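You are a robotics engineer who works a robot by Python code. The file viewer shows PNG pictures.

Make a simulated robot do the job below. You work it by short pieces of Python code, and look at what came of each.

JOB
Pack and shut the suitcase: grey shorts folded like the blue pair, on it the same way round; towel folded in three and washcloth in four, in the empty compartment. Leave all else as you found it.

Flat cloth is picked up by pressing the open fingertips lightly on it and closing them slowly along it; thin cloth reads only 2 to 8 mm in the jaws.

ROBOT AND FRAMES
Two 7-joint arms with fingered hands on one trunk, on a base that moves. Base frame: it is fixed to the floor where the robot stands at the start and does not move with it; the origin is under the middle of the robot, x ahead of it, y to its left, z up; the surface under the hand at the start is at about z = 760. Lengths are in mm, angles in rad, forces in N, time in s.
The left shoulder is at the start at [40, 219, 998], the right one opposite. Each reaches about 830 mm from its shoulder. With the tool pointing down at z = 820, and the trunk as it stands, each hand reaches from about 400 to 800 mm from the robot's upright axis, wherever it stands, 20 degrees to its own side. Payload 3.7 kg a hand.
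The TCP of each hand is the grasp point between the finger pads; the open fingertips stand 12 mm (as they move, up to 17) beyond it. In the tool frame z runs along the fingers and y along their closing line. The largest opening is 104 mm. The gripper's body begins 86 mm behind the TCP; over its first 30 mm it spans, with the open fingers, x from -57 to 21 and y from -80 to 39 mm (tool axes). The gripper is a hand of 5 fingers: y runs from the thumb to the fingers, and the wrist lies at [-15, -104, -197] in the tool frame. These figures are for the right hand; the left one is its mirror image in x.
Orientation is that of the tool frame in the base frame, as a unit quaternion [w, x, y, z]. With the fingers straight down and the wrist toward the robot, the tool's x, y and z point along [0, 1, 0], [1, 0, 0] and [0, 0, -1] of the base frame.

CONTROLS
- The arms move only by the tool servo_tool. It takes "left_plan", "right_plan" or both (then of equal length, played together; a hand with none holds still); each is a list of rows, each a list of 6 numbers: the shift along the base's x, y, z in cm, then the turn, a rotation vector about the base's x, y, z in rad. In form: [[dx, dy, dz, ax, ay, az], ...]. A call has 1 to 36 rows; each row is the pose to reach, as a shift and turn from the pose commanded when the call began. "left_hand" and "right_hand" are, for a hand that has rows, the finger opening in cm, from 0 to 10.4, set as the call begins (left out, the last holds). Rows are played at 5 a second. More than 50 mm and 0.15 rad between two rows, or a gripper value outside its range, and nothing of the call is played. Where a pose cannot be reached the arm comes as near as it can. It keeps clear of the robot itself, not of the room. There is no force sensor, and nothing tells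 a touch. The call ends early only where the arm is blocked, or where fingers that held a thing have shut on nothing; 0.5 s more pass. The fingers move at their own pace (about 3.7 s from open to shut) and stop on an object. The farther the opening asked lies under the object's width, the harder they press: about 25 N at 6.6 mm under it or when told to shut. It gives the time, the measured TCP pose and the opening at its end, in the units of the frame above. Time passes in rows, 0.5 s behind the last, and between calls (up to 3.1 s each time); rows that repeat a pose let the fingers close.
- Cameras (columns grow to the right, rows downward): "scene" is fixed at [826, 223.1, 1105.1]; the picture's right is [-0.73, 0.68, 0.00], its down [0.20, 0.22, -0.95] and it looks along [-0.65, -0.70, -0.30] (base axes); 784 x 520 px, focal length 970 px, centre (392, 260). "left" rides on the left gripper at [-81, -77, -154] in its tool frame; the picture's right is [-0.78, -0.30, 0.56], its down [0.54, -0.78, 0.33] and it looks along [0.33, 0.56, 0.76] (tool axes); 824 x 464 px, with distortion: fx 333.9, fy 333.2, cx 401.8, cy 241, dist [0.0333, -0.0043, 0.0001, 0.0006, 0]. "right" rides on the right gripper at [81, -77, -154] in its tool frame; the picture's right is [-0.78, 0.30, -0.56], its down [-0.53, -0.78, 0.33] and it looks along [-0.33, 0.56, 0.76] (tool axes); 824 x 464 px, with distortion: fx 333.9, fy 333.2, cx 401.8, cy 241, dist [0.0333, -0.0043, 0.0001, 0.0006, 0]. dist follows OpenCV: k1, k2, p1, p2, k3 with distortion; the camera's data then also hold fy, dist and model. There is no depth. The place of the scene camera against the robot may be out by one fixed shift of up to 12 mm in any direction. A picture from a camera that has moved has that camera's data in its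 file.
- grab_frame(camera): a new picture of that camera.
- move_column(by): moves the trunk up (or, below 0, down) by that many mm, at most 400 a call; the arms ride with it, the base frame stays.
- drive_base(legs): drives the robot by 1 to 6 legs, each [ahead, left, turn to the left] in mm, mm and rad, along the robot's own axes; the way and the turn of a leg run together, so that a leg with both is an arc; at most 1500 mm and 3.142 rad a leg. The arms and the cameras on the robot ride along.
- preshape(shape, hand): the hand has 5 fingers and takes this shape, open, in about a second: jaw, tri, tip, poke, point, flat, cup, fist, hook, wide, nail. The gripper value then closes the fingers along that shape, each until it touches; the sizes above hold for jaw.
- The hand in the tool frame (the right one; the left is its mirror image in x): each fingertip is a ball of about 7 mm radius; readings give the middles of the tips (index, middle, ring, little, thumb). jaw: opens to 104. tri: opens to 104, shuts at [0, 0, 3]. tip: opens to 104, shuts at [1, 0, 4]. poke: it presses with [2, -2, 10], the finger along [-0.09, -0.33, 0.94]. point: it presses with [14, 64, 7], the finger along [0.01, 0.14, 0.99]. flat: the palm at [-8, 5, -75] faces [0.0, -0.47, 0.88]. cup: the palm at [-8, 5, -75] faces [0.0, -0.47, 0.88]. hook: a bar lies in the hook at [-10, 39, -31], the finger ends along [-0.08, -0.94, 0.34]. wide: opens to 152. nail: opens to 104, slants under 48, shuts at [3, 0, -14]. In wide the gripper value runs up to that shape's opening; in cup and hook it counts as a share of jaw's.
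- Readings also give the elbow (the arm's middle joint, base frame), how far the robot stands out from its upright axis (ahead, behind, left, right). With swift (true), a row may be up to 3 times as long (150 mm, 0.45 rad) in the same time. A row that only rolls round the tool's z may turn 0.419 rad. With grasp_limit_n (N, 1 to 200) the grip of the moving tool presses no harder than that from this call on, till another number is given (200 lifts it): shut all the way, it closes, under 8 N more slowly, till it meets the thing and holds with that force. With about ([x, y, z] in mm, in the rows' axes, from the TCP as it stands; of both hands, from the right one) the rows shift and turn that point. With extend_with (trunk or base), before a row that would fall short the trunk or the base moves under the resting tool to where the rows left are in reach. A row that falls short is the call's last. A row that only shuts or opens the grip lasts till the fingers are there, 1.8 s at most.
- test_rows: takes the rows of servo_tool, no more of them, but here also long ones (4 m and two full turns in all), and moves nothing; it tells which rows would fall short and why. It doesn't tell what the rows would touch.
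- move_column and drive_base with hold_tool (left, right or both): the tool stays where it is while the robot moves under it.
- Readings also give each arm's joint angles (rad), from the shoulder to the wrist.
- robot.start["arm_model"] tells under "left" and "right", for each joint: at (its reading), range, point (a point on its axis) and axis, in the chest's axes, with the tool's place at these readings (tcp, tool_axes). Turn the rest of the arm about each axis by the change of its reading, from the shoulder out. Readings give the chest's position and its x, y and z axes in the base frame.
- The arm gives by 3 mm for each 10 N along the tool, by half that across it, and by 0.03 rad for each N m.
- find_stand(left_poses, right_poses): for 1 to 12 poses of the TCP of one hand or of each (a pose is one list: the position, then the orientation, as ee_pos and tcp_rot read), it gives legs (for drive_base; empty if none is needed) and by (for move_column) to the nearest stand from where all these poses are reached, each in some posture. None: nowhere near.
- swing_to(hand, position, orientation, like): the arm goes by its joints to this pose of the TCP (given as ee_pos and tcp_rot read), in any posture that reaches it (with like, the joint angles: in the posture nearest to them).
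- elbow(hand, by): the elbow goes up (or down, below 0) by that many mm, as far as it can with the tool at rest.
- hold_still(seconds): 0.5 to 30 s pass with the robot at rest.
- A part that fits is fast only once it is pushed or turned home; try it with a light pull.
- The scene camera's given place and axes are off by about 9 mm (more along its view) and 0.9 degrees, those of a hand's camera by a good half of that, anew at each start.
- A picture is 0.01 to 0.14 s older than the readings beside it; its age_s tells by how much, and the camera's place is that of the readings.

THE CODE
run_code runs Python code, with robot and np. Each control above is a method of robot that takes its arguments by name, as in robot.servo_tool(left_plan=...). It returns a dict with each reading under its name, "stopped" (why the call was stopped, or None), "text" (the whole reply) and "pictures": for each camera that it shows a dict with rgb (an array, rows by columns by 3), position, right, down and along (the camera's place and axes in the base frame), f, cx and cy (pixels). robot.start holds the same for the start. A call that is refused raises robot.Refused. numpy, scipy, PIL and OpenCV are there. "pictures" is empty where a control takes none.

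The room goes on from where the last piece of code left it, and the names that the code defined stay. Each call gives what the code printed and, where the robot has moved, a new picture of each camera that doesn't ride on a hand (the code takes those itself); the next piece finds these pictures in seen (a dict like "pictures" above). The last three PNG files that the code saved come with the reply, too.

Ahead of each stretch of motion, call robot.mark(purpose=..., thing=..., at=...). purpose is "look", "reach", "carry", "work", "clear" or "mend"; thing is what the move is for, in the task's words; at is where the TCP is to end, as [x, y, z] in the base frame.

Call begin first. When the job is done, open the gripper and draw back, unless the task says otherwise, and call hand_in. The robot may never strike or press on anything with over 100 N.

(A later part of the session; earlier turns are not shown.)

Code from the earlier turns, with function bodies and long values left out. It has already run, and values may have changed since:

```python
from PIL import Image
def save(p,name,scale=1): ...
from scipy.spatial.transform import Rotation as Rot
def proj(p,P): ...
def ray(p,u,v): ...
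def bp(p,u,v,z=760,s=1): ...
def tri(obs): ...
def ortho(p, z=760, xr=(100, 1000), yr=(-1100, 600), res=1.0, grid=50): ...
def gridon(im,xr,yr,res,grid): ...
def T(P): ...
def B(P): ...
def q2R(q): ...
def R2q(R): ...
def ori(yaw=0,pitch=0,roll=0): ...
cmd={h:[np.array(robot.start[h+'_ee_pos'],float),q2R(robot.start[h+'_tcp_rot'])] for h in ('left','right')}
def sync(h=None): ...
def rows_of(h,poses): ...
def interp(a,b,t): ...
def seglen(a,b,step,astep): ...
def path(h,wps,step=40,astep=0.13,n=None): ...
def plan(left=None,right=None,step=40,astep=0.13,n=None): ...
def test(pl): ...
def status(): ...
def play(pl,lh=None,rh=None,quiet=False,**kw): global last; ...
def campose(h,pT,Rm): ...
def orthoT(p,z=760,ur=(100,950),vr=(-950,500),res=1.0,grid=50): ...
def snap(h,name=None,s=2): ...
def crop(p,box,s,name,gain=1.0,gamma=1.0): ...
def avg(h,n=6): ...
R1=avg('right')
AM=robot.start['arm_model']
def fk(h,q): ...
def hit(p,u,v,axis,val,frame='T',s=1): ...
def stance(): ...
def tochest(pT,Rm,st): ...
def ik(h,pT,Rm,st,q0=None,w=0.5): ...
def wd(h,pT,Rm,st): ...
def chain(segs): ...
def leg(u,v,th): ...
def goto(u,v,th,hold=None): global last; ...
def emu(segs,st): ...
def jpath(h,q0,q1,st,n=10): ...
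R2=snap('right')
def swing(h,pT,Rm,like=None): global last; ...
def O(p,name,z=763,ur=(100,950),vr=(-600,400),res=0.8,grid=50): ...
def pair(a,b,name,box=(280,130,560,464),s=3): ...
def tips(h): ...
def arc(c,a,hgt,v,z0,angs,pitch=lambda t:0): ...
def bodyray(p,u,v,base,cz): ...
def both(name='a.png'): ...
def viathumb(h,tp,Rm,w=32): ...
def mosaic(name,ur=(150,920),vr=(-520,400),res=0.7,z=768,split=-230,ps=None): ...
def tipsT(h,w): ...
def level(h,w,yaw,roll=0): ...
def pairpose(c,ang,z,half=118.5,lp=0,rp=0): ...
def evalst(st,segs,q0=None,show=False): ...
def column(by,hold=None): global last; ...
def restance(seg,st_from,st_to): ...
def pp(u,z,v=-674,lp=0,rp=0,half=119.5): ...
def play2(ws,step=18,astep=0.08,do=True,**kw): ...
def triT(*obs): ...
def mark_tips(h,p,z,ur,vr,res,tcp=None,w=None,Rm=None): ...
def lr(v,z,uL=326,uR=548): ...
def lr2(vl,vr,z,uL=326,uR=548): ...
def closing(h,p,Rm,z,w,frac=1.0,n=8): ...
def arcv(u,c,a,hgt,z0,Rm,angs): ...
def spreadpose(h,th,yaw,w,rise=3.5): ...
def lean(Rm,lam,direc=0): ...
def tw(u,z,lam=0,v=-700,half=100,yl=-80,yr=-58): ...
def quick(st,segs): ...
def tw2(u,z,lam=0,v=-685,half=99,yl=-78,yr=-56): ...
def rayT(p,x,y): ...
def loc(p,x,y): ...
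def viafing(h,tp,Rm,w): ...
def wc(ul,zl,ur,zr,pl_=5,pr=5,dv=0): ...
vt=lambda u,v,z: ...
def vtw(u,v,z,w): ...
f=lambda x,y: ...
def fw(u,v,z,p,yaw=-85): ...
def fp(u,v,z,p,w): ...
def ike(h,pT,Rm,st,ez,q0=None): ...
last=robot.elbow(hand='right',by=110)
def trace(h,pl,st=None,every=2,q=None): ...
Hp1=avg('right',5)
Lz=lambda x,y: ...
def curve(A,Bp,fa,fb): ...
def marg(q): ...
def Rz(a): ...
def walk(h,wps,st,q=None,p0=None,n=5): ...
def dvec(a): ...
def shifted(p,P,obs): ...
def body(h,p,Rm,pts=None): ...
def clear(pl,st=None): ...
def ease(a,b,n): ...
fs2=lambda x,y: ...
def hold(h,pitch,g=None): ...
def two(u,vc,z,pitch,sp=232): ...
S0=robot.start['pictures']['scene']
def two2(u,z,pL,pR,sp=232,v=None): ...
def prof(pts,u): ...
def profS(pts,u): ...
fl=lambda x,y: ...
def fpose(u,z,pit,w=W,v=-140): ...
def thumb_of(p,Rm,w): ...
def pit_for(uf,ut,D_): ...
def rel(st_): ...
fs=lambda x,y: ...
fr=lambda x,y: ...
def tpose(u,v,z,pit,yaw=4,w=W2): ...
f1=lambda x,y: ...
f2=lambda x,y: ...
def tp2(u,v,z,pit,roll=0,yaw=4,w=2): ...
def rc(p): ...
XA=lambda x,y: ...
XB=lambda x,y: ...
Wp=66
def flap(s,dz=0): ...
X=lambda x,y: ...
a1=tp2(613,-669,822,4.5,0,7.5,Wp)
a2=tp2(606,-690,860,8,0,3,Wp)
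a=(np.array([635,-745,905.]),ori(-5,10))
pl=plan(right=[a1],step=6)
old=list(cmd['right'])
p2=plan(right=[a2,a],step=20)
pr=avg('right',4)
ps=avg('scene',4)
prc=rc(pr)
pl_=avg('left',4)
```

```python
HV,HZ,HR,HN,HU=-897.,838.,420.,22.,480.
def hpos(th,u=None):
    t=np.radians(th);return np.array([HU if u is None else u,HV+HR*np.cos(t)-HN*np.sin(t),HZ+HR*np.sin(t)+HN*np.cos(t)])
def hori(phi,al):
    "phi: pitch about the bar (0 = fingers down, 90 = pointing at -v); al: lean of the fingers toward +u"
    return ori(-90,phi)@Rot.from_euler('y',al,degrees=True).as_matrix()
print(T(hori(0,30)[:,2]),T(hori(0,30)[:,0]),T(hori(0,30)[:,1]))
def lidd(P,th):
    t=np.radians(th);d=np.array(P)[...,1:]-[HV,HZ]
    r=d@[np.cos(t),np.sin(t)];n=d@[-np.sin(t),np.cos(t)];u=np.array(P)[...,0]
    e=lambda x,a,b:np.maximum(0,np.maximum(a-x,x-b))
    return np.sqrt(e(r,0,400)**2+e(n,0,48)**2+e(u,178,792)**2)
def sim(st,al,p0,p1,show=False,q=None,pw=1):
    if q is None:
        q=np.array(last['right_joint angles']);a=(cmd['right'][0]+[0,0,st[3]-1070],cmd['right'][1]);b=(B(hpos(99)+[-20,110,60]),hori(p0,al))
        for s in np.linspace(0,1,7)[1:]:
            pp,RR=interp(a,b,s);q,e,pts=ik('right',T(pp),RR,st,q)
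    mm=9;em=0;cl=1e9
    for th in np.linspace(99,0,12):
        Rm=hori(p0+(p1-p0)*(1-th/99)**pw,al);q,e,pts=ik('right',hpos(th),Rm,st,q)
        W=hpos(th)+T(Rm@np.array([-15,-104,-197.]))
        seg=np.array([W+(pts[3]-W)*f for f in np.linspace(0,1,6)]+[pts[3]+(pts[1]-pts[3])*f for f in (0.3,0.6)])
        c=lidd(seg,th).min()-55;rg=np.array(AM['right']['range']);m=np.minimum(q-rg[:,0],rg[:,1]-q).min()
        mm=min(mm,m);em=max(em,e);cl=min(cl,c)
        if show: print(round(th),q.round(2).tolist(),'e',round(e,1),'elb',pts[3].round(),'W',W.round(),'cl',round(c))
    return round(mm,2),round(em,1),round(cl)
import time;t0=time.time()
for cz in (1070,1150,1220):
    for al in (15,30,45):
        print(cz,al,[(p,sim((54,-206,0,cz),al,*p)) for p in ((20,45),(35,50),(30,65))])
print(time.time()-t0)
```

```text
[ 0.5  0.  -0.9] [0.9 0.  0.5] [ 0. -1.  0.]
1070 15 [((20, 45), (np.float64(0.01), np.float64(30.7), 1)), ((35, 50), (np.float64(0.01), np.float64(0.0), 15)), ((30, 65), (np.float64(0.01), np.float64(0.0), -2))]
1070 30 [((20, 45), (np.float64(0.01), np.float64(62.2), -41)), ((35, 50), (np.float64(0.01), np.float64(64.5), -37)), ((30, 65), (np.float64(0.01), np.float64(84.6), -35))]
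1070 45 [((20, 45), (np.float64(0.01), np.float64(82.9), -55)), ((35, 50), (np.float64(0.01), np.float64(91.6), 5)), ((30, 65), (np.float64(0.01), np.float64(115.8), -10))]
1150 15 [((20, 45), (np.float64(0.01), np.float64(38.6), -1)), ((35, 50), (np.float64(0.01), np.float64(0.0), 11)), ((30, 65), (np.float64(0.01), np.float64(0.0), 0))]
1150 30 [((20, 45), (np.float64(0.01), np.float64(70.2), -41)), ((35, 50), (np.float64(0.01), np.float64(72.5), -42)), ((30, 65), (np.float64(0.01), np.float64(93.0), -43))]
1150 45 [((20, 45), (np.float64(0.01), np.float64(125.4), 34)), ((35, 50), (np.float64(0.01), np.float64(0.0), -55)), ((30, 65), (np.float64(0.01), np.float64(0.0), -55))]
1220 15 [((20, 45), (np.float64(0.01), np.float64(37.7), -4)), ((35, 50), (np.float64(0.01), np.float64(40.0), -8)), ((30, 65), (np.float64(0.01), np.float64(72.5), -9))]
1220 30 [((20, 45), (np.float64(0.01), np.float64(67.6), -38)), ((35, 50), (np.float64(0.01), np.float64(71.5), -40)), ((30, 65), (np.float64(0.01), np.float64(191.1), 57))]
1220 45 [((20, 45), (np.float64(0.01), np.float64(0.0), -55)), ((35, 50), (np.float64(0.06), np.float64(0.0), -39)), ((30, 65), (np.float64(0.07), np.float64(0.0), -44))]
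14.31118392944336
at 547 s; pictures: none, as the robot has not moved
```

```python
print(AM['right']['range'])
sim((54,-206,0,1150),15,35,50,True);print()
sim((54,-206,0,1220),45,30,65,True);print()
sim((54,-206,0,1220),0,30,55,True)
```

```text
[[-1.15192, 2.96706], [-0.40143, 2.56563], [-2.56563, 2.56563], [0.03491, 2.51327], [-2.86234, 2.86234], [-2.00713, 2.00713], [-3.00197, 3.00197]]
99 [1.34, 1.22, -0.45, 1.21, 0.04, -1.45, 0.9] e 0.0 elb [ 213. -718. 1143.] W [ 415. -792. 1342.] cl 140
90 [1.29, 1.23, -0.46, 1.46, 0.03, -1.67, 0.97] e 0.0 elb [ 209. -719. 1136.] W [ 415. -725. 1346.] cl 121
81 [1.26, 1.2, -0.48, 1.67, -0.01, -1.86, 1.01] e 0.0 elb [ 217. -715. 1130.] W [ 415. -657. 1340.] cl 79
72 [1.09, 0.91, -0.2, 1.85, -0.37, -2.0, 0.77] e 0.0 elb [ 277. -672. 1078.] W [ 415. -590. 1323.] cl 85
63 [1.0, 0.6, -0.09, 1.99, -0.75, -2.0, 0.54] e 0.0 elb [ 325. -602. 1028.] W [ 415. -526. 1297.] cl 101
54 [0.92, 0.42, -0.13, 2.09, -0.99, -2.0, 0.49] e 0.0 elb [ 336. -549.  990.] W [ 415. -466. 1260.] cl 104
45 [0.8, 0.28, -0.23, 2.14, -1.18, -2.0, 0.53] e 0.0 elb [ 326. -508.  952.] W [ 415. -412. 1215.] cl 103
36 [0.66, 0.19, -0.34, 2.15, -1.33, -2.0, 0.64] e 0.0 elb [ 301. -477.  916.] W [ 415. -365. 1163.] cl 75
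27 [0.52, 0.13, -0.45, 2.1, -1.43, -2.0, 0.81] e 0.0 elb [ 266. -456.  886.] W [ 415. -327. 1103.] cl 53
18 [0.39, 0.09, -0.53, 2.0, -1.48, -2.0, 1.01] e 0.0 elb [ 229. -444.  865.] W [ 415. -297. 1039.] cl 25
9 [0.29, 0.08, -0.58, 1.86, -1.49, -2.0, 1.24] e 0.0 elb [ 199. -437.  852.] W [ 415. -277.  971.] cl 20
0 [0.22, 0.06, -0.59, 1.68, -1.47, -1.98, 1.47] e 0.0 elb [ 178. -431.  845.] W [ 415. -267.  900.] cl 11

99 [0.29, 1.15, 0.62, 1.48, 0.32, -1.06, 1.06] e 0.0 elb [ 143. -717. 1112.] W [ 330. -830. 1309.] cl 95
90 [0.24, 1.07, 0.64, 1.75, 0.2, -1.23, 1.13] e 0.0 elb [ 143. -708. 1089.] W [ 330. -762. 1309.] cl 94
81 [0.21, 1.02, 0.58, 1.99, 0.09, -1.37, 1.21] e 0.0 elb [ 143. -699. 1072.] W [ 330. -693. 1298.] cl 86
72 [0.2, 0.98, 0.46, 2.19, -0.05, -1.51, 1.29] e 0.0 elb [ 145. -691. 1059.] W [ 330. -626. 1277.] cl 70
63 [0.22, 0.93, 0.25, 2.34, -0.24, -1.63, 1.35] e 0.0 elb [ 152. -681. 1045.] W [ 330. -562. 1246.] cl 47
54 [0.24, 0.85, -0.01, 2.43, -0.5, -1.73, 1.37] e 0.0 elb [ 164. -661. 1022.] W [ 330. -503. 1206.] cl 29
45 [0.23, 0.74, -0.27, 2.44, -0.8, -1.77, 1.39] e 0.0 elb [ 167. -633.  994.] W [ 330. -450. 1156.] cl 22
36 [0.19, 0.64, -0.49, 2.37, -1.08, -1.77, 1.47] e 0.0 elb [ 159. -605.  969.] W [ 330. -405. 1099.] cl -2
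27 [0.14, 0.56, -0.66, 2.23, -1.28, -1.78, 1.59] e 0.0 elb [ 147. -581.  951.] W [ 330. -368. 1036.] cl -8
18 [0.1, 0.49, -0.77, 2.03, -1.41, -1.79, 1.74] e 0.0 elb [ 138. -560.  938.] W [ 330. -340.  967.] cl -38
9 [0.09, 0.42, -0.85, 1.78, -1.49, -1.8, 1.91] e 0.0 elb [ 133. -538.  928.] W [ 330. -323.  895.] cl -44
0 [0.1, 0.33, -0.89, 1.48, -1.53, -1.82, 2.11] e 0.0 elb [ 136. -513.  919.] W [ 330. -316.  820.] cl -28

99 [1.35, 1.14, -0.57, 1.06, -0.05, -1.57, 0.89] e 0.0 elb [ 236. -707. 1207.] W [ 465. -796. 1368.] cl 154
90 [1.26, 1.16, -0.58, 1.35, -0.04, -1.8, 0.96] e 0.0 elb [ 228. -710. 1197.] W [ 465. -726. 1369.] cl 128
81 [1.2, 1.13, -0.58, 1.57, -0.1, -2.0, 0.99] e 0.0 elb [ 234. -706. 1185.] W [ 465. -656. 1360.] cl 80
72 [0.96, 0.71, -0.09, 1.75, -0.72, -2.0, 0.59] e 0.0 elb [ 303. -628. 1099.] W [ 465. -587. 1340.] cl 108
63 [0.88, 0.5, -0.08, 1.87, -0.99, -2.0, 0.49] e 0.0 elb [ 322. -573. 1059.] W [ 465. -521. 1310.] cl 112
54 [0.79, 0.34, -0.14, 1.95, -1.2, -2.0, 0.5] e 0.0 elb [ 320. -525. 1023.] W [ 465. -460. 1270.] cl 113
45 [0.67, 0.21, -0.23, 1.97, -1.37, -2.0, 0.57] e 0.0 elb [ 303. -485.  990.] W [ 465. -404. 1221.] cl 105
36 [0.55, 0.11, -0.31, 1.92, -1.49, -2.0, 0.71] e 0.0 elb [ 275. -451.  962.] W [ 465. -356. 1165.] cl 80
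27 [0.44, 0.03, -0.38, 1.83, -1.57, -2.0, 0.9] e 0.0 elb [ 244. -424.  941.] W [ 465. -317. 1102.] cl 62
18 [0.34, -0.04, -0.41, 1.67, -1.61, -2.0, 1.12] e 0.0 elb [ 217. -403.  929.] W [ 465. -286. 1034.] cl 63
9 [0.29, -0.09, -0.42, 1.47, -1.62, -2.0, 1.36] e 0.0 elb [ 201. -387.  924.] W [ 465. -266.  962.] cl 62
0 [0.29, -0.13, -0.4, 1.2, -1.58, -2.0, 1.62] e 0.0 elb [ 200. -375.  926.] W [ 465. -256.  888.] cl 73
at 547 s; pictures: none, as the robot has not moved
```

```python
def sim2(st,al,p0,p1,ez=None,show=False,pw=1,n=10):
    q=np.array([0.8,0.9,0.0,1.0,0.2,-1.1,0.9])
    if ez is not None: q,e,pts=ike('right',hpos(99),hori(p0,al),st,ez,q)
    mm=9;em=0;cl=1e9;wz=1e9
    for th in np.linspace(99,0,n):
        Rm=hori(p0+(p1-p0)*(1-th/99)**pw,al);q,e,pts=ik('right',hpos(th),Rm,st,q)
        W=hpos(th)+T(Rm@np.array([-15,-104,-197.]))
        seg=np.array([W+(pts[3]-W)*f for f in np.linspace(0,1,6)]+[pts[3]+(pts[1]-pts[3])*f for f in (0.3,0.6)])
        c=lidd(seg,th).min()-55;rg=np.array(AM['right']['range']);m=np.minimum(q-rg[:,0],rg[:,1]-q).min()
        mm=min(mm,m);em=max(em,e);cl=min(cl,c)
        if show: print(round(th),q.round(2).tolist(),'e',round(e,1),'elb',pts[3].round(),'W',W.round(),'cl',round(c),'wd',round(wd('right',hpos(th),Rm,st)))
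    return float(round(mm,2)),float(round(em,1)),round(cl),round(W[2])
res=[]
t0=time.time()
for u0,v0 in ((54,-206),(-30,-206),(-110,-206),(54,-110),(-30,-130),(-140,-280)):
  for cz in (1130,1220):
    for al in (25,40):
      for p in ((20,40),(35,45)):
        st=(u0,v0,0,cz)
        if wd('right',hpos(99),hori(p[0],al),st)>600: continue
        res.append((st,al,p,sim2(st,al,*p)))
        if time.time()-t0>50: break
for r in res: print(r)
```

```text
((54, -206, 0, 1130), 25, (20, 40), (0.01, 0.0, 7, 925))
((54, -206, 0, 1130), 25, (35, 45), (0.01, 0.0, -15, 908))
((54, -206, 0, 1130), 40, (20, 40), (0.01, 77.3, -39, 901))
((54, -206, 0, 1130), 40, (35, 45), (0.01, 0.0, -35, 886))
((54, -206, 0, 1220), 25, (20, 40), (0.01, 55.2, -31, 925))
((54, -206, 0, 1220), 25, (35, 45), (0.01, 0.0, -24, 908))
((54, -206, 0, 1220), 40, (20, 40), (0.01, 0.0, -32, 901))
((54, -206, 0, 1220), 40, (35, 45), (0.09, 0.0, -21, 886))
((-30, -206, 0, 1130), 25, (35, 45), (0.01, 0.0, -9, 908))
((-30, -206, 0, 1130), 40, (20, 40), (0.01, 0.0, -27, 901))
((-30, -206, 0, 1130), 40, (35, 45), (0.01, 0.0, -36, 886))
((-30, -206, 0, 1220), 25, (20, 40), (0.01, 0.0, -5, 925))
((-30, -206, 0, 1220), 25, (35, 45), (0.01, 0.0, -18, 908))
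((-30, -206, 0, 1220), 40, (20, 40), (0.06, 0.0, -39, 901))
((-30, -206, 0, 1220), 40, (35, 45), (0.18, 0.0, -20, 886))
((-110, -206, 0, 1130), 40, (35, 45), (0.19, 0.0, -15, 886))
((-110, -206, 0, 1220), 25, (35, 45), (0.08, 0.0, -9, 908))
((-110, -206, 0, 1220), 40, (20, 40), (0.24, 0.0, -7, 901))
((-110, -206, 0, 1220), 40, (35, 45), (0.33, 0.0, 5, 886))
((54, -110, 0, 1130), 25, (35, 45), (0.01, 0.0, 4, 908))
((54, -110, 0, 1130), 40, (35, 45), (0.1, 0.0, 9, 886))
((54, -110, 0, 1220), 25, (20, 40), (0.01, 0.0, 4, 925))
((54, -110, 0, 1220), 25, (35, 45), (0.02, 0.0, -16, 908))
((54, -110, 0, 1220), 40, (20, 40), (0.14, 0.0, 48, 901))
((54, -110, 0, 1220), 40, (35, 45), (0.17, 0.0, 59, 886))
((-30, -130, 0, 1220), 25, (35, 45), (0.06, 0.0, -17, 908))
((-30, -130, 0, 1220), 40, (35, 45), (0.4, 0.0, 27, 886))
((-140, -280, 0, 1130), 40, (20, 40), (0.08, 0.0, -30, 901))
((-140, -280, 0, 1130), 40, (35, 45), (0.15, 0.0, -23, 886))
((-140, -280, 0, 1220), 25, (35, 45), (0.06, 2.7, -21, 908))
((-140, -280, 0, 1220), 40, (20, 40), (0.18, 0.0, -20, 901))
((-140, -280, 0, 1220), 40, (35, 45), (0.26, 0.0, -9, 886))
at 547 s; pictures: none, as the robot has not moved
```

```python
sim2((54,-110,0,1220),40,25,42,show=True,n=12)
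crop(Hp1,(430,0,530,70),10,'h.png',1.5)
crop(Hp1,(200,270,310,380),10,'h2.png',1.5)
for n,q,u in (('rim top far',(800,14),786),('inner rim',(801,31),778),('inner depth',(791,78),778),('rim bottom far',(408,521),786),('base rear far',(400,532),786),('wall corner',(332,472),None)):
    print(n,[hit(Hp1,*q,0,uu,s=1.7).round().tolist() for uu in (u-8,u,u+8)] if u else hit(Hp1,*q,2,766,s=1.7))
```

```text
99 [1.02, 1.21, 0.15, 0.85, 0.35, -0.91, 0.74] e 0.0 elb [ 197. -625. 1181.] W [ 342. -830. 1333.] cl 109 wd 571
90 [0.71, 1.11, 0.45, 1.27, 0.23, -1.15, 0.84] e 0.0 elb [ 194. -615. 1132.] W [ 342. -763. 1338.] cl 112 wd 514
81 [0.57, 1.0, 0.54, 1.59, 0.14, -1.32, 0.91] e 0.0 elb [ 196. -600. 1095.] W [ 342. -695. 1332.] cl 112 wd 456
72 [0.49, 0.91, 0.54, 1.84, 0.05, -1.46, 0.97] e 0.0 elb [ 196. -584. 1064.] W [ 342. -628. 1316.] cl 106 wd 401
63 [0.41, 0.82, 0.49, 2.06, -0.07, -1.57, 1.04] e 0.0 elb [ 194. -565. 1036.] W [ 342. -564. 1289.] cl 96 wd 349
54 [0.33, 0.72, 0.38, 2.22, -0.21, -1.64, 1.12] e 0.0 elb [ 187. -543. 1007.] W [ 342. -504. 1253.] cl 88 wd 306
45 [0.24, 0.63, 0.24, 2.33, -0.4, -1.66, 1.2] e 0.0 elb [ 172. -518.  979.] W [ 342. -450. 1209.] cl 78 wd 277
36 [0.13, 0.54, 0.07, 2.37, -0.63, -1.64, 1.32] e 0.0 elb [ 148. -491.  955.] W [ 342. -403. 1156.] cl 68 wd 267
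27 [0.02, 0.46, -0.1, 2.32, -0.84, -1.59, 1.48] e 0.0 elb [ 119. -468.  937.] W [ 342. -364. 1097.] cl 52 wd 280
18 [-0.07, 0.41, -0.23, 2.21, -1.03, -1.54, 1.66] e 0.0 elb [  93. -450.  928.] W [ 342. -335. 1033.] cl 42 wd 311
9 [-0.11, 0.37, -0.33, 2.03, -1.16, -1.5, 1.87] e 0.0 elb [  78. -437.  923.] W [ 342. -315.  965.] cl 49 wd 356
0 [-0.12, 0.34, -0.39, 1.8, -1.26, -1.47, 2.08] e 0.0 elb [  75. -426.  920.] W [ 342. -305.  895.] cl 56 wd 410
rim top far [[778.0, -992.0, 1232.0], [786.0, -1030.0, 1248.0], [794.0, -1069.0, 1264.0]]
inner rim [[770.0, -985.0, 1223.0], [778.0, -1027.0, 1239.0], [786.0, -1068.0, 1256.0]]
inner depth [[770.0, -1059.0, 1224.0], [778.0, -1108.0, 1241.0], [786.0, -1158.0, 1257.0]]
rim bottom far [[778.0, -928.0, 832.0], [786.0, -960.0, 810.0], [794.0, -992.0, 787.0]]
base rear far [[778.0, -928.0, 822.0], [786.0, -960.0, 799.0], [794.0, -992.0, 775.0]]
wall corner [  871.7 -1014.1   766. ]
at 547 s; pictures: h.png, h2.png
```

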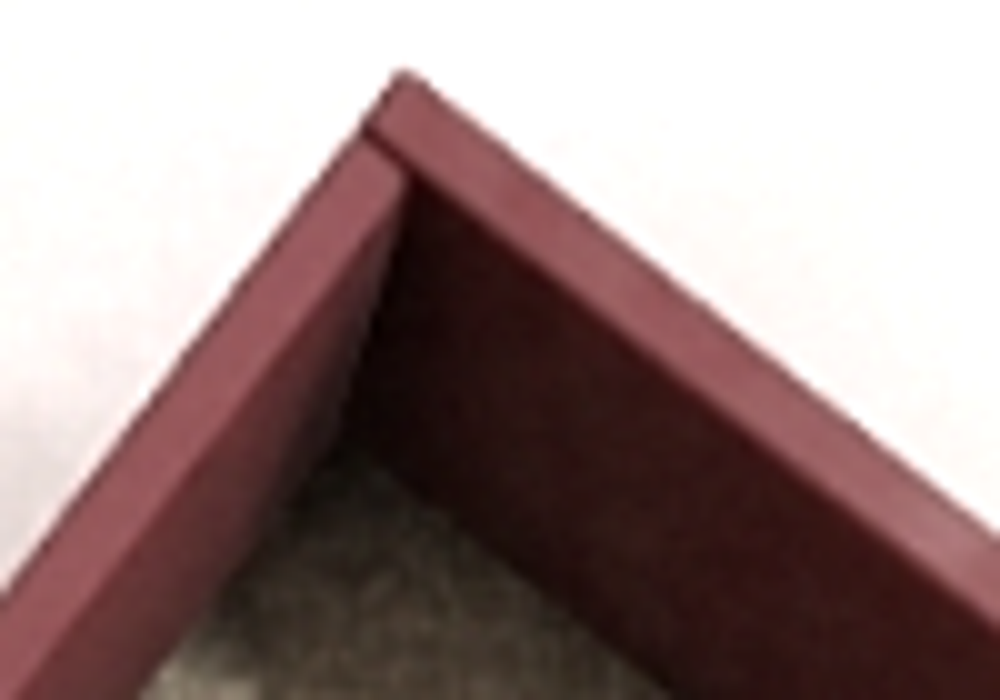

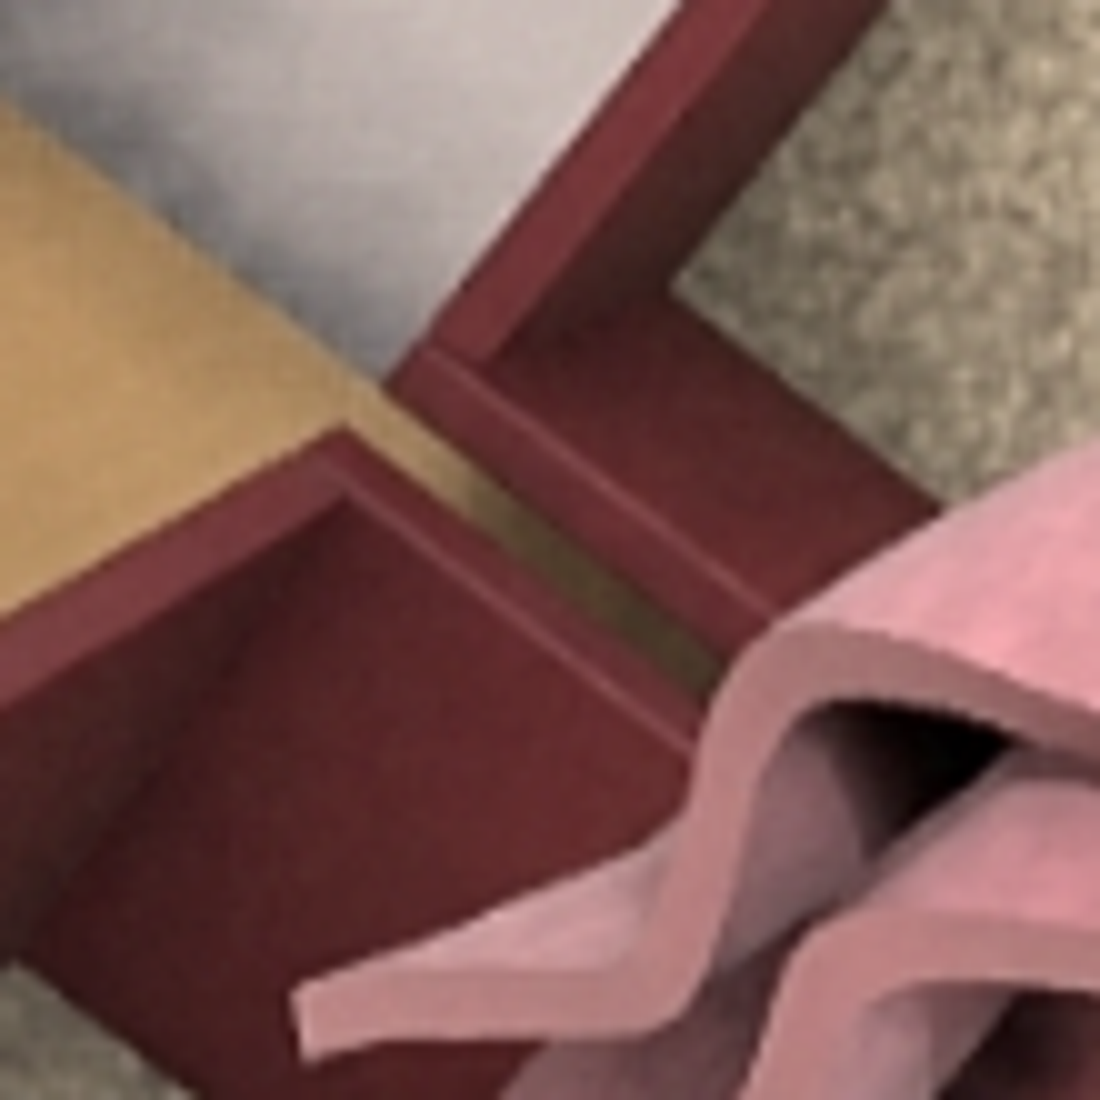

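```python
names=['R','R1','R2','R3','Rp','Wp1','Rp0','Rp1','Rp2','Rp3','Rq','Rc','Rv1','Rv2','Rv3','L','L1','L3','Lp','Lp0','Lc','Lq','prB','prc']
from PIL import ImageDraw
W_=412;H_=232;sheet=Image.new('RGB',(W_*4,H_*6))
for i,n in enumerate(names):
    p=globals()[n];im=Image.fromarray(p['rgb']).resize((W_,H_));ImageDraw.Draw(im).text((4,4),n+str(T(p['position']).round()),fill=(255,255,0));sheet.paste(im,((i%4)*W_,(i//4)*H_))
sheet.save('sheet.png')
crop(prc,(0,0,824,464),1.8,'r.png',1.3)
crop(S0,(0,0,784,520),1.8,'s.png',1.2)
```

```text
at 547 s; pictures: sheet.png, r.png, s.png
```

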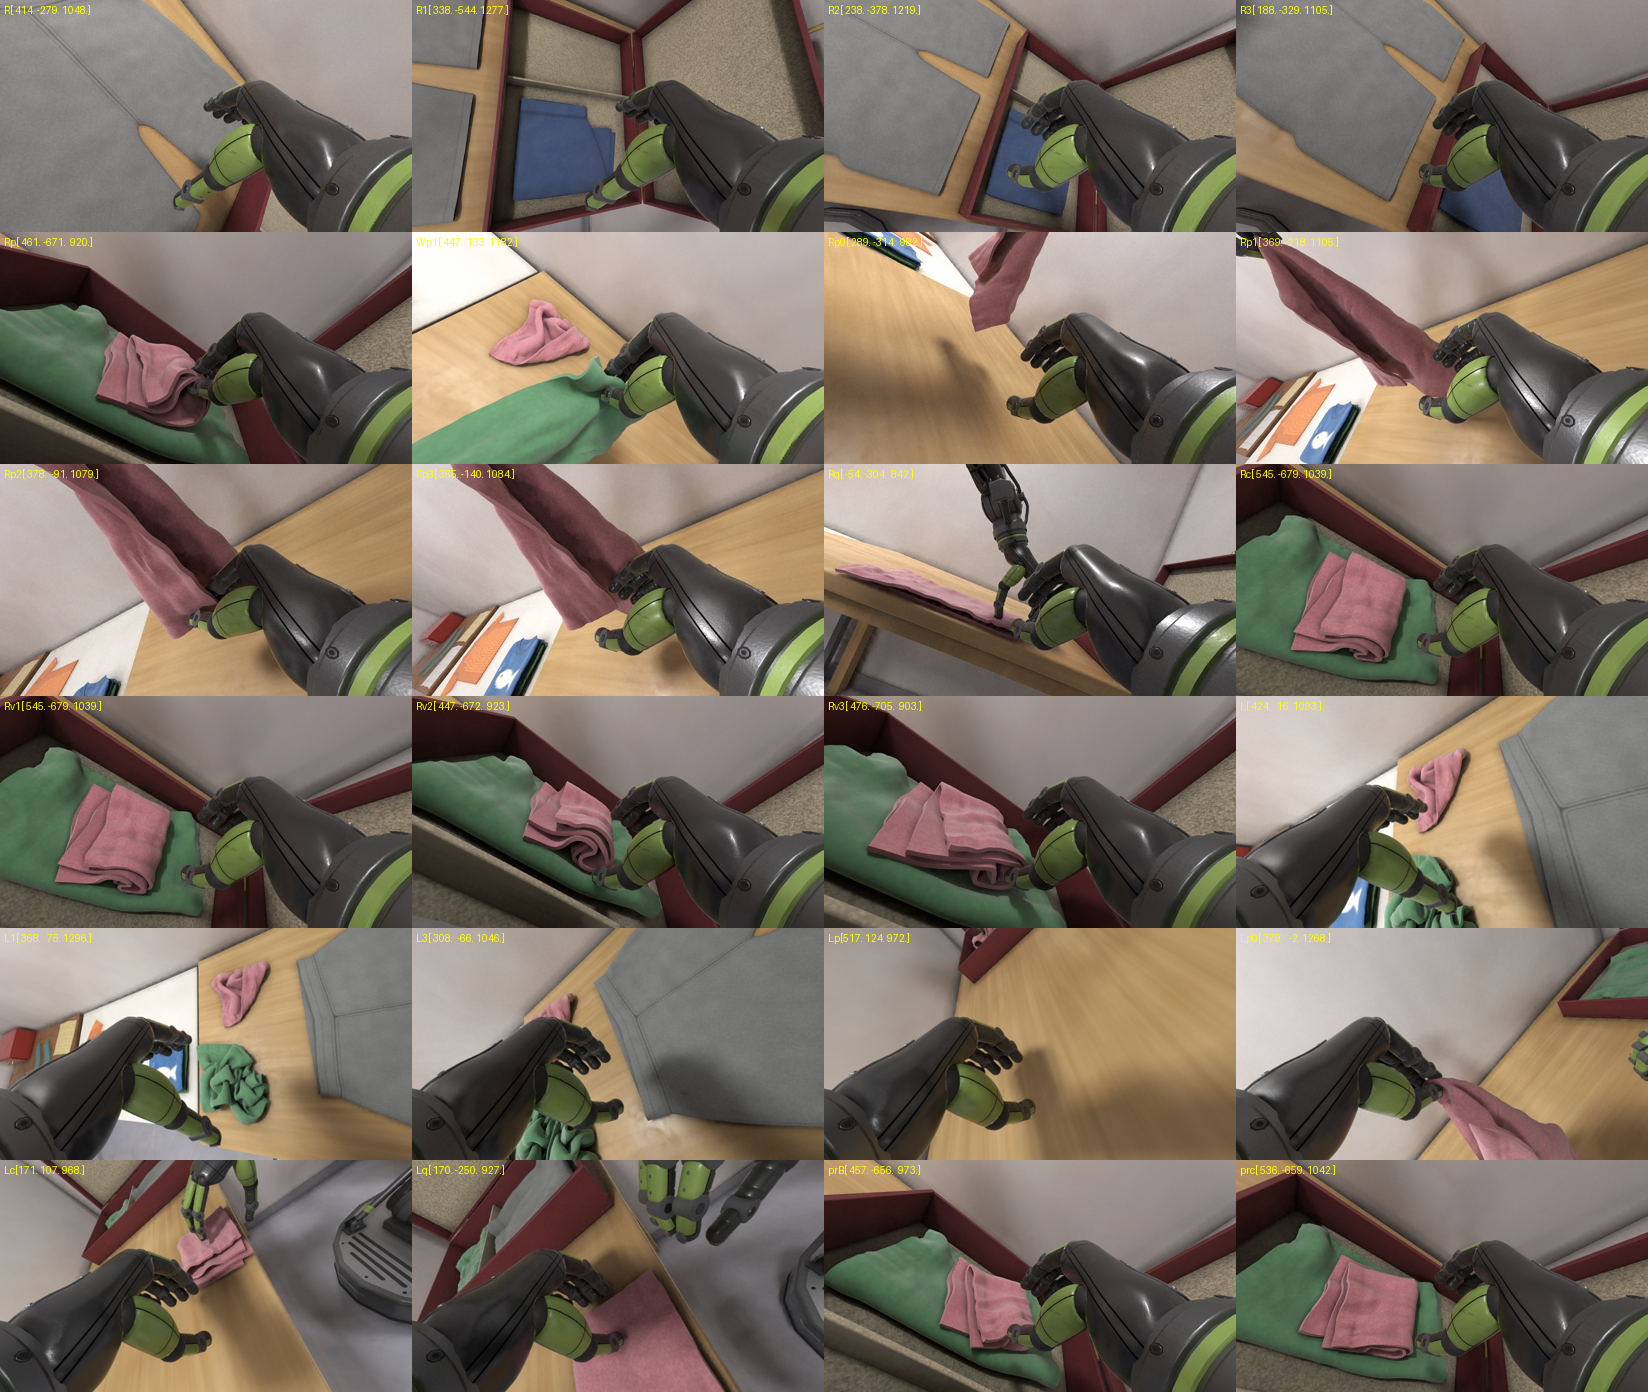

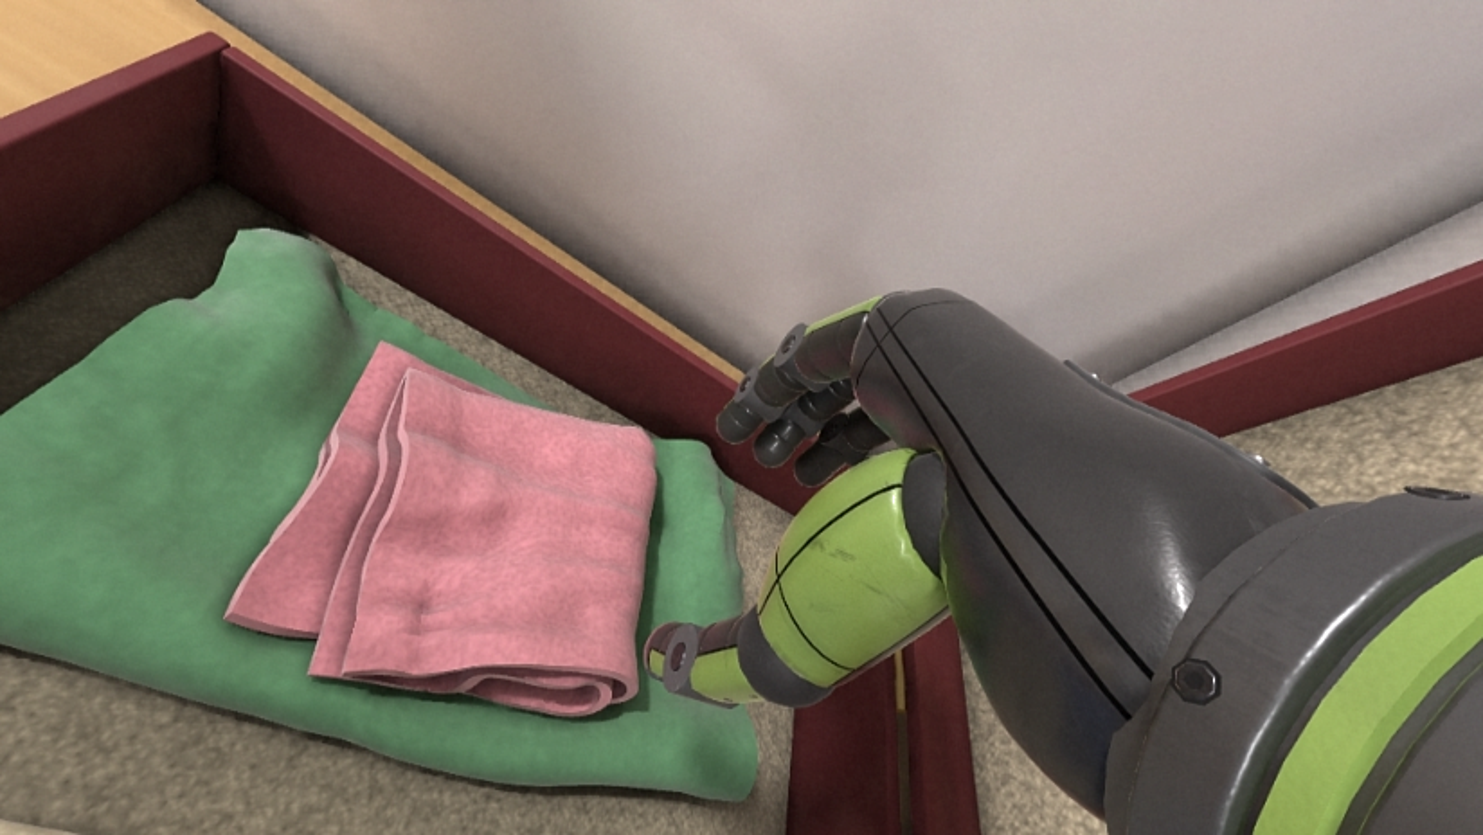

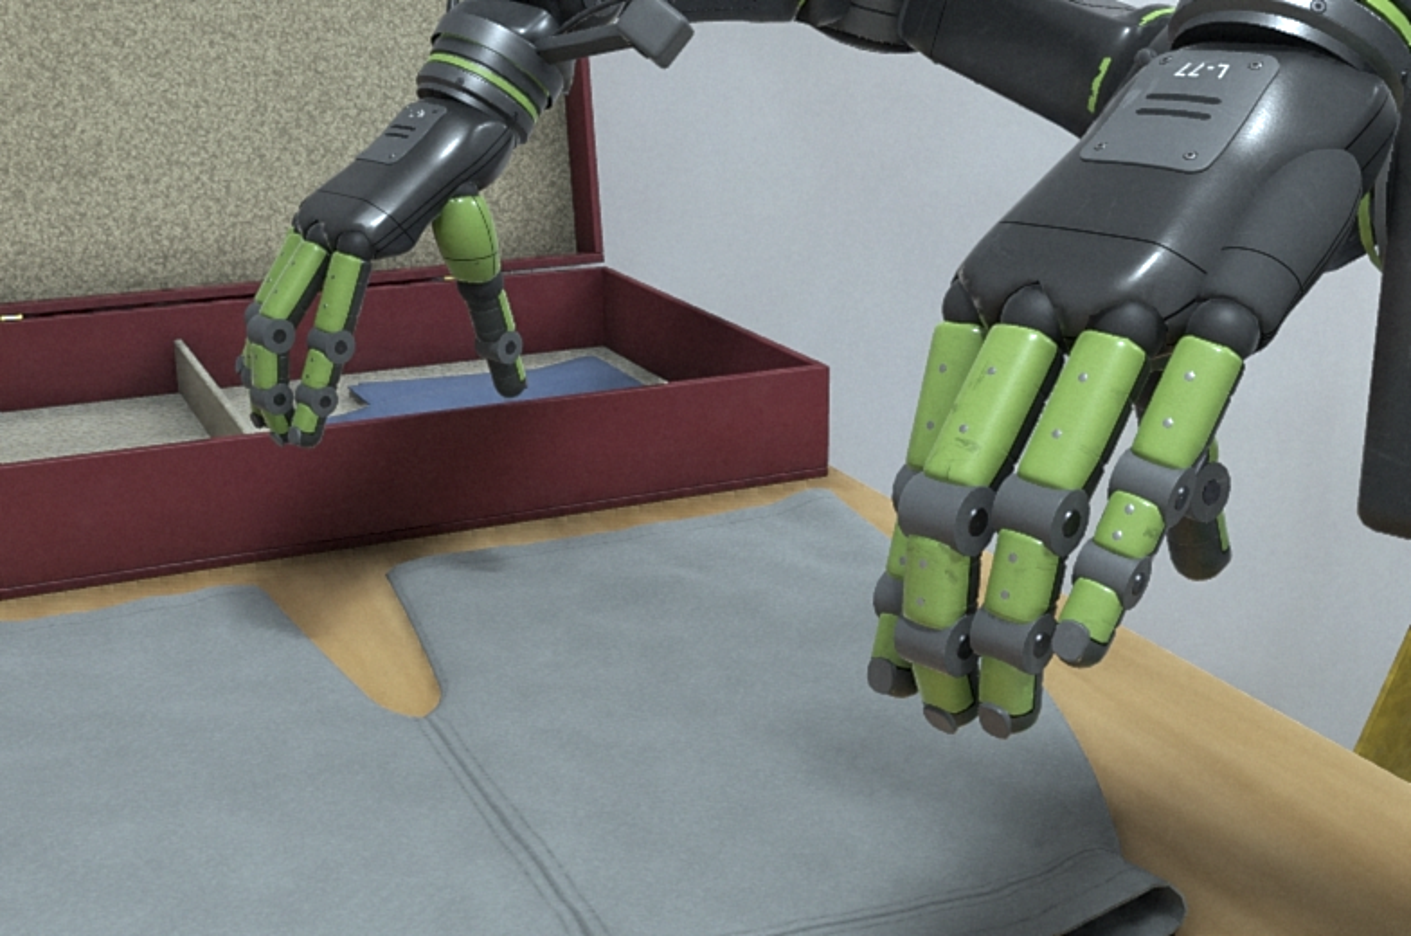

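```python
crop(R1,(0,0,824,464),1.9,'r.png',1.5)
crop(R1,(724,0,824,150),7,'h.png',1.5)
crop(R2,(0,0,824,464),1.9,'r2.png',1.5)
```

```text
at 547 s; pictures: r.png, h.png, r2.png
```

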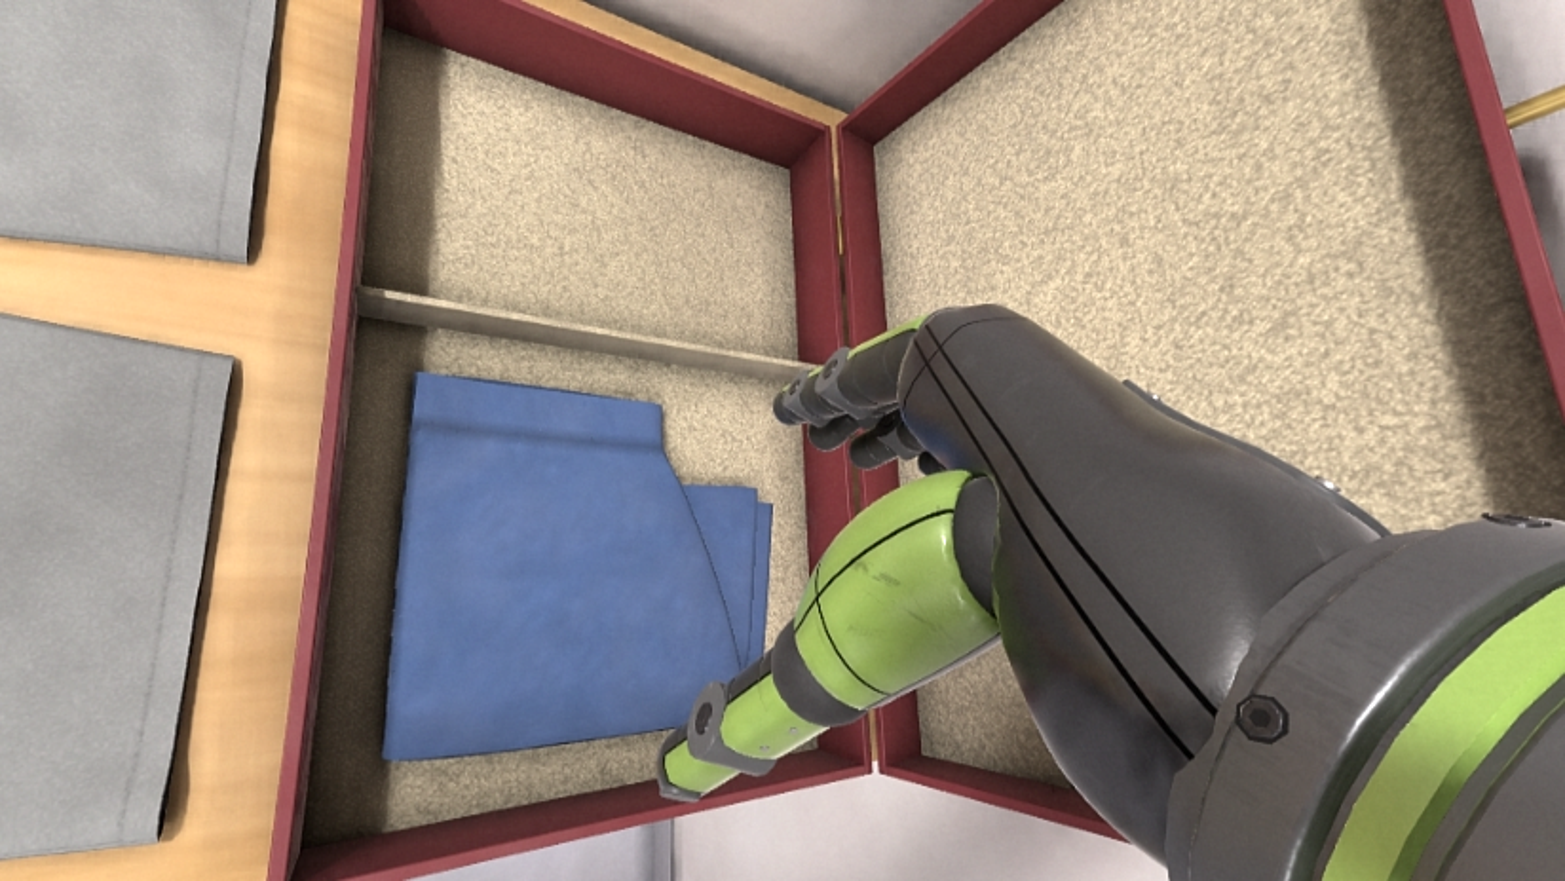

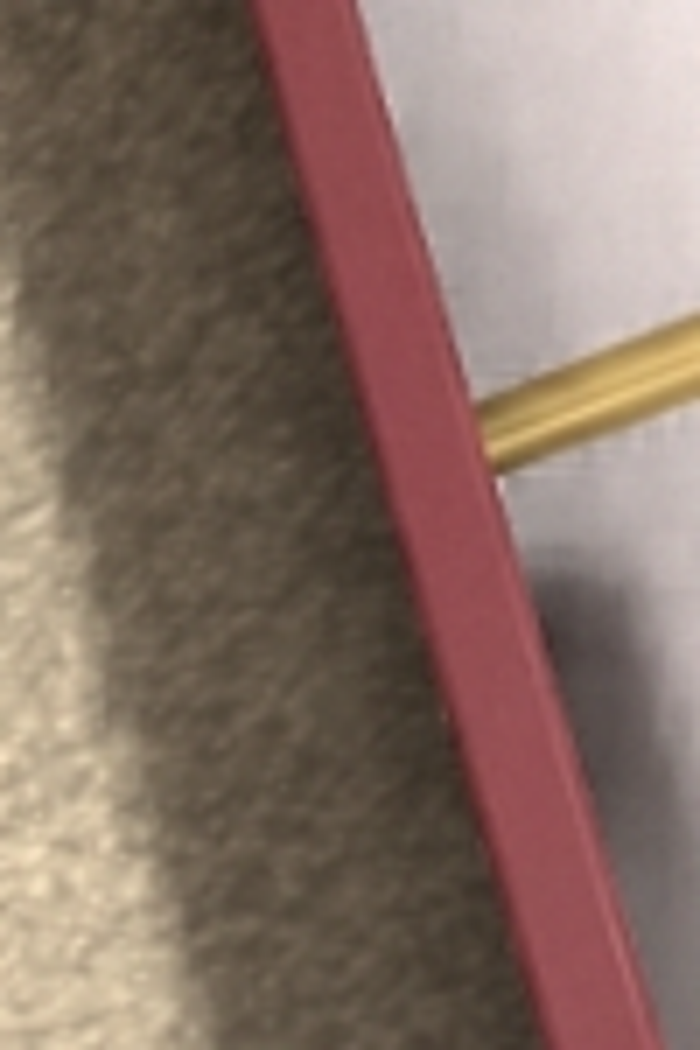

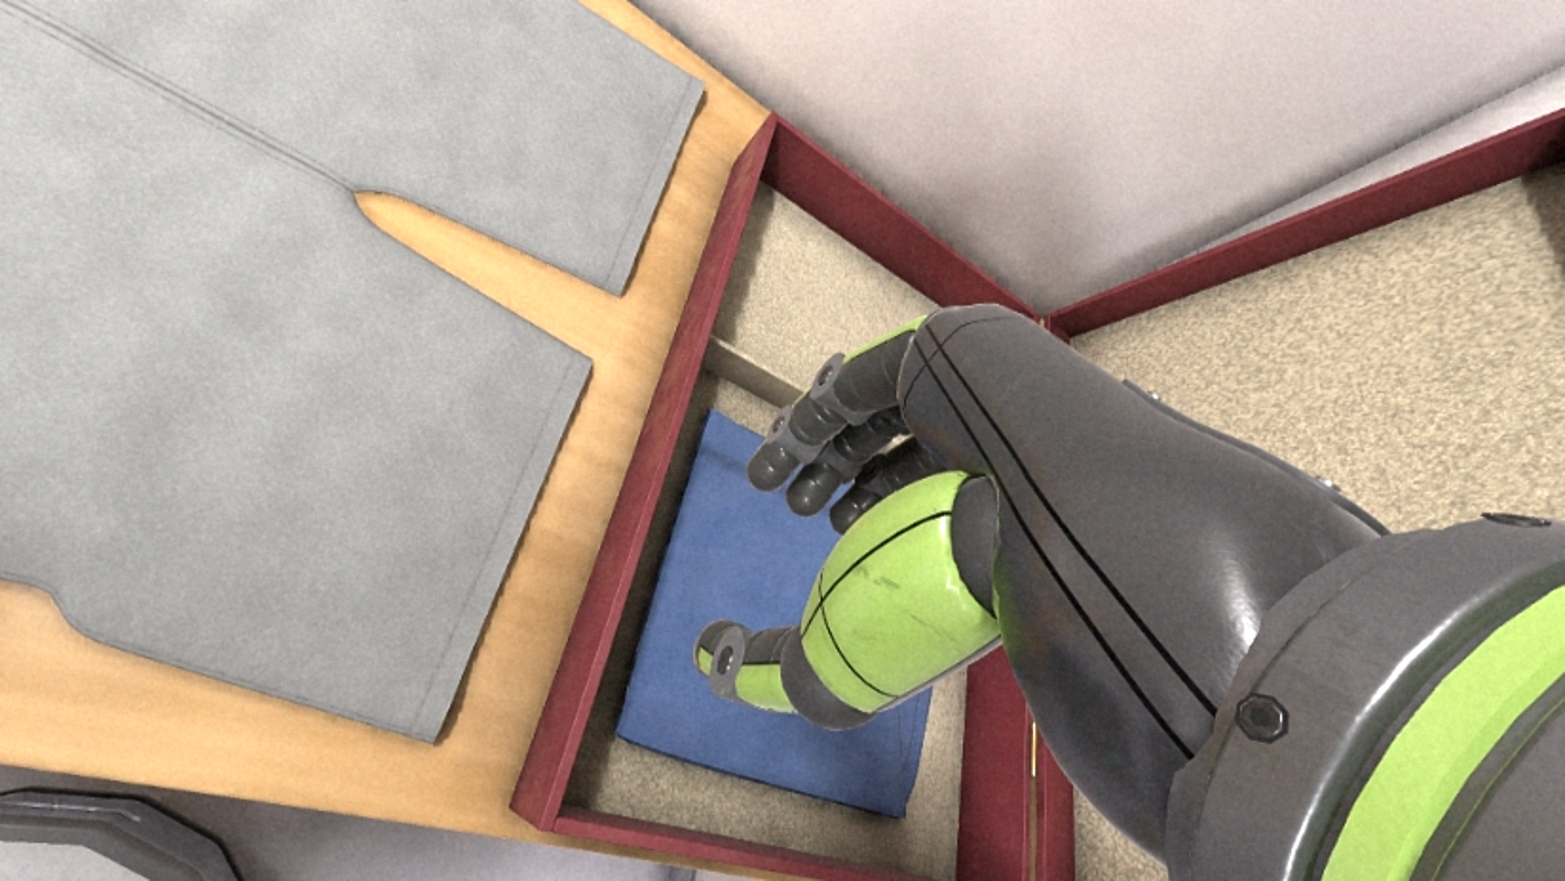

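```python
def corr(p):
    # camera axes in tool frame -> tool rotation
    Ct=np.array([[-0.78,0.30,-0.56],[-0.53,-0.78,0.33],[-0.33,0.56,0.76]]).T
    Cb=np.array([p['right'],p['down'],p['along']],float).T
    U,_,Vt=np.linalg.svd(Cb@Ct.T);Rt=U@Vt
    q=dict(p);q['position']=np.array(p['position'])+Rt@np.array([-3.5,-4,1.5]);return q
H1,A1,A2=corr(Hp1),corr(R1),corr(R2)
print('base rear far',triT((A1,831/1.9,126/1.9),(H1,234.4,312.7)))
print('lid bottom far',triT((A1,838/1.9,124/1.9),(H1,238.4,308.5)))
print('lid deep corner',triT((A1,874/1.9,145/1.9),(H1,267,299)))
print('front far',triT((prc,212/1.8,31/1.8),(A2,774/1.9,113/1.9)))
print('hinge',triT((prc,901/1.8,710/1.8),(A1,842/1.9,255/1.9)))
for n,p,q in (('rear near',A1,(871/1.9,773/1.9)),('front near',A2,(552/1.9,831/1.9)),('front far',prc,(212/1.8,31/1.8)),('rear far',H1,(234.4,312.7)),('hinge',prc,(901/1.8,710/1.8)),('hinge near',A2,(1034/1.9,770/1.9)),('front A1',A1,(363/1.9,0)),('front A1',A1,(268/1.9,880/1.9))):
    print(n,[hit(p,*q,2,z).round().tolist() for z in (834,840,846)])
def plane(p,a,b):
    n=np.cross(T(ray(p,*a)),T(ray(p,*b)));n/=np.linalg.norm(n);return n,n@T(p['position'])
n1,d1=plane(A1,(724+355/7,0),(724+668/7,150));n2,d2=plane(H1,(470.5,7),(620+1070/7,100+980/7))
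print(n1,n2,np.cross(n1,n2)/np.linalg.norm(np.cross(n1,n2)))
for u in (300,480,770): print(u,np.linalg.solve([n1[1:],n2[1:]],[d1-n1[0]*u,d2-n2[0]*u]))
n3,d3=plane(A1,(724+485/7,438/7),(824,360/7))
for q in ((620+368/7,100+320/7),(620+868/7,100+700/7)):
    d=T(ray(H1,*q));o=T(H1['position']);print('handle',o+d*(d3-n3@o)/(n3@d))
```

```text
base rear far (array([ 767.7, -896.2,  842.3]), [array([-0.6,  0.6]), array([ 0.6, -1.4])])
lid bottom far (array([ 768.4, -901.3,  845.9]), [array([-1. ,  0.9]), array([ 0.8, -2.2])])
lid deep corner (array([ 759.4, -945. ,  846.4]), [array([-1. ,  0.9]), array([ 0.7, -2. ])])
front far (array([ 794. , -515.1,  827.2]), [array([-0.6,  2.1]), array([ 0.4, -0.9])])
hinge (array([ 634. , -899.9,  841.5]), [array([-0.6,  0.6]), array([ 0.3, -0.3])])
rear near [[178.0, -890.0, 834.0], [180.0, -885.0, 840.0], [182.0, -880.0, 846.0]]
front near [[186.0, -507.0, 834.0], [187.0, -505.0, 840.0], [188.0, -503.0, 846.0]]
front far [[788.0, -519.0, 834.0], [781.0, -523.0, 840.0], [774.0, -527.0, 846.0]]
rear far [[770.0, -905.0, 834.0], [768.0, -897.0, 840.0], [765.0, -889.0, 846.0]]
hinge [[638.0, -910.0, 834.0], [635.0, -903.0, 840.0], [632.0, -895.0, 846.0]]
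hinge near [[283.0, -897.0, 834.0], [282.0, -889.0, 840.0], [281.0, -881.0, 846.0]]
front A1 [[732.0, -514.0, 834.0], [726.0, -514.0, 840.0], [721.0, -514.0, 846.0]]
front A1 [[201.0, -503.0, 834.0], [202.0, -504.0, 840.0], [204.0, -504.0, 846.0]]
[ 0.   0.1 -1. ] [-0.  -0.4 -0.9] [-1.  0.  0.]
300 [-956.1 1223. ]
480 [-962.6 1222.5]
770 [-973.1 1221.8]
handle [ 521.2 -978.7 1242.2]
handle [ 488.2 -891.1 1202.7]
at 547 s; pictures: none, as the robot has not moved
```

```python
HV,HZ,HR,HN,HU,HY=-896.,842.,413.,19.,478.,-1.5
def hpos(th,du=0,dr=0,dn=0):
    t=np.radians(th);r=HR+dr;n=HN+dn
    return np.array([HU,HV,HZ])+Rot.from_euler('z',HY,degrees=True).apply([du,r*np.cos(t)-n*np.sin(t),r*np.sin(t)+n*np.cos(t)])
def hori(phi,al,be=0):
    return ori(-90+HY,phi)@Rot.from_euler('y',al,degrees=True).as_matrix()@Rot.from_euler('z',be,degrees=True).as_matrix()
def lidd(P,th):
    t=np.radians(th);d=np.array(P)[...,1:]-[HV,HZ]
    r=d@[np.cos(t),np.sin(t)];n=d@[-np.sin(t),np.cos(t)];u=np.array(P)[...,0]
    e=lambda x,a,b:np.maximum(0,np.maximum(a-x,x-b))
    return np.sqrt(e(r,0,390)**2+e(n,0,52)**2+e(u,180,785)**2)
print(hpos(100),hpos(0),T(hori(0,30,15).T@B([1,0,0])@np.eye(3)) if 0 else hori(0,30,15).T@B([1,0,0]))
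def sim3(st,al,be,p0,p1,ez=None,show=False,n=9,du=0):
    q=np.array([0.8,0.9,0.0,1.0,0.2,-1.1,0.9])
    if ez is not None: q,e,pts=ike('right',hpos(100,du),hori(p0,al,be),st,ez,q)
    mm=9;em=0;cl=1e9;wm=0
    for th in np.linspace(100,0,n):
        Rm=hori(p0+(p1-p0)*(1-th/100),al,be);q,e,pts=ik('right',hpos(th,du),Rm,st,q)
        W=hpos(th,du)+T(Rm@np.array([-15,-104,-197.]))
        seg=np.array([W+(pts[3]-W)*f for f in np.linspace(0,1,6)]+[pts[3]+(pts[1]-pts[3])*f for f in (0.3,0.6)])
        c=lidd(seg,th).min()-55;rg=np.array(AM['right']['range']);m=np.minimum(q-rg[:,0],rg[:,1]-q).min()
        mm=min(mm,m);em=max(em,e);cl=min(cl,c);wm=max(wm,wd('right',hpos(th,du),Rm,st))
        if show: print(round(th),q.round(2).tolist(),'e',round(e,1),'elb',pts[3].round(),'W',W.round(),'cl',round(c),'wd',round(wd('right',hpos(th,du),Rm,st)))
    return float(round(mm,2)),float(round(em,1)),round(cl),round(W[2]),round(wm)
for st in ((54,-110,0,1220),(54,-85,0,1220),(20,-110,0,1220),(20,-85,0,1220)):
    print(st,[((al,be),sim3(st,al,be,25,45)) for al,be in ((40,0),(30,0),(28,-15),(20,-20))])
```

```text
[ 475.6 -986.4 1245.4] [ 488.8 -483.1  861. ] [ 0.8 -0.2  0.5]
(54, -110, 0, 1220) [((40, 0), (0.18, 0.0, 47, 887, 569)), ((30, 0), (0.11, 0.0, 6, 903, 578)), ((28, -15), (0.2, 0.0, 28, 902, 577)), ((20, -20), (0.15, 0.0, -1, 914, 586))]
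(54, -85, 0, 1220) [((40, 0), (0.22, 0.0, 98, 887, 591)), ((30, 0), (0.26, 0.0, 54, 903, 599)), ((28, -15), (0.23, 0.0, 82, 902, 599)), ((20, -20), (0.27, 0.0, 61, 914, 607))]
(20, -110, 0, 1220) [((40, 0), (0.3, 0.0, 47, 887, 585)), ((30, 0), (0.13, 0.0, 9, 903, 595)), ((28, -15), (0.3, 0.0, 28, 902, 593)), ((20, -20), (0.16, 0.0, -4, 914, 602))]
(20, -85, 0, 1220) [((40, 0), (0.33, 0.0, 96, 887, 606)), ((30, 0), (0.1, 4.2, 21, 903, 616)), ((28, -15), (0.1, 3.2, 79, 902, 614)), ((20, -20), (0.1, 10.1, 5, 914, 623))]
at 547 s; pictures: none, as the robot has not moved
```

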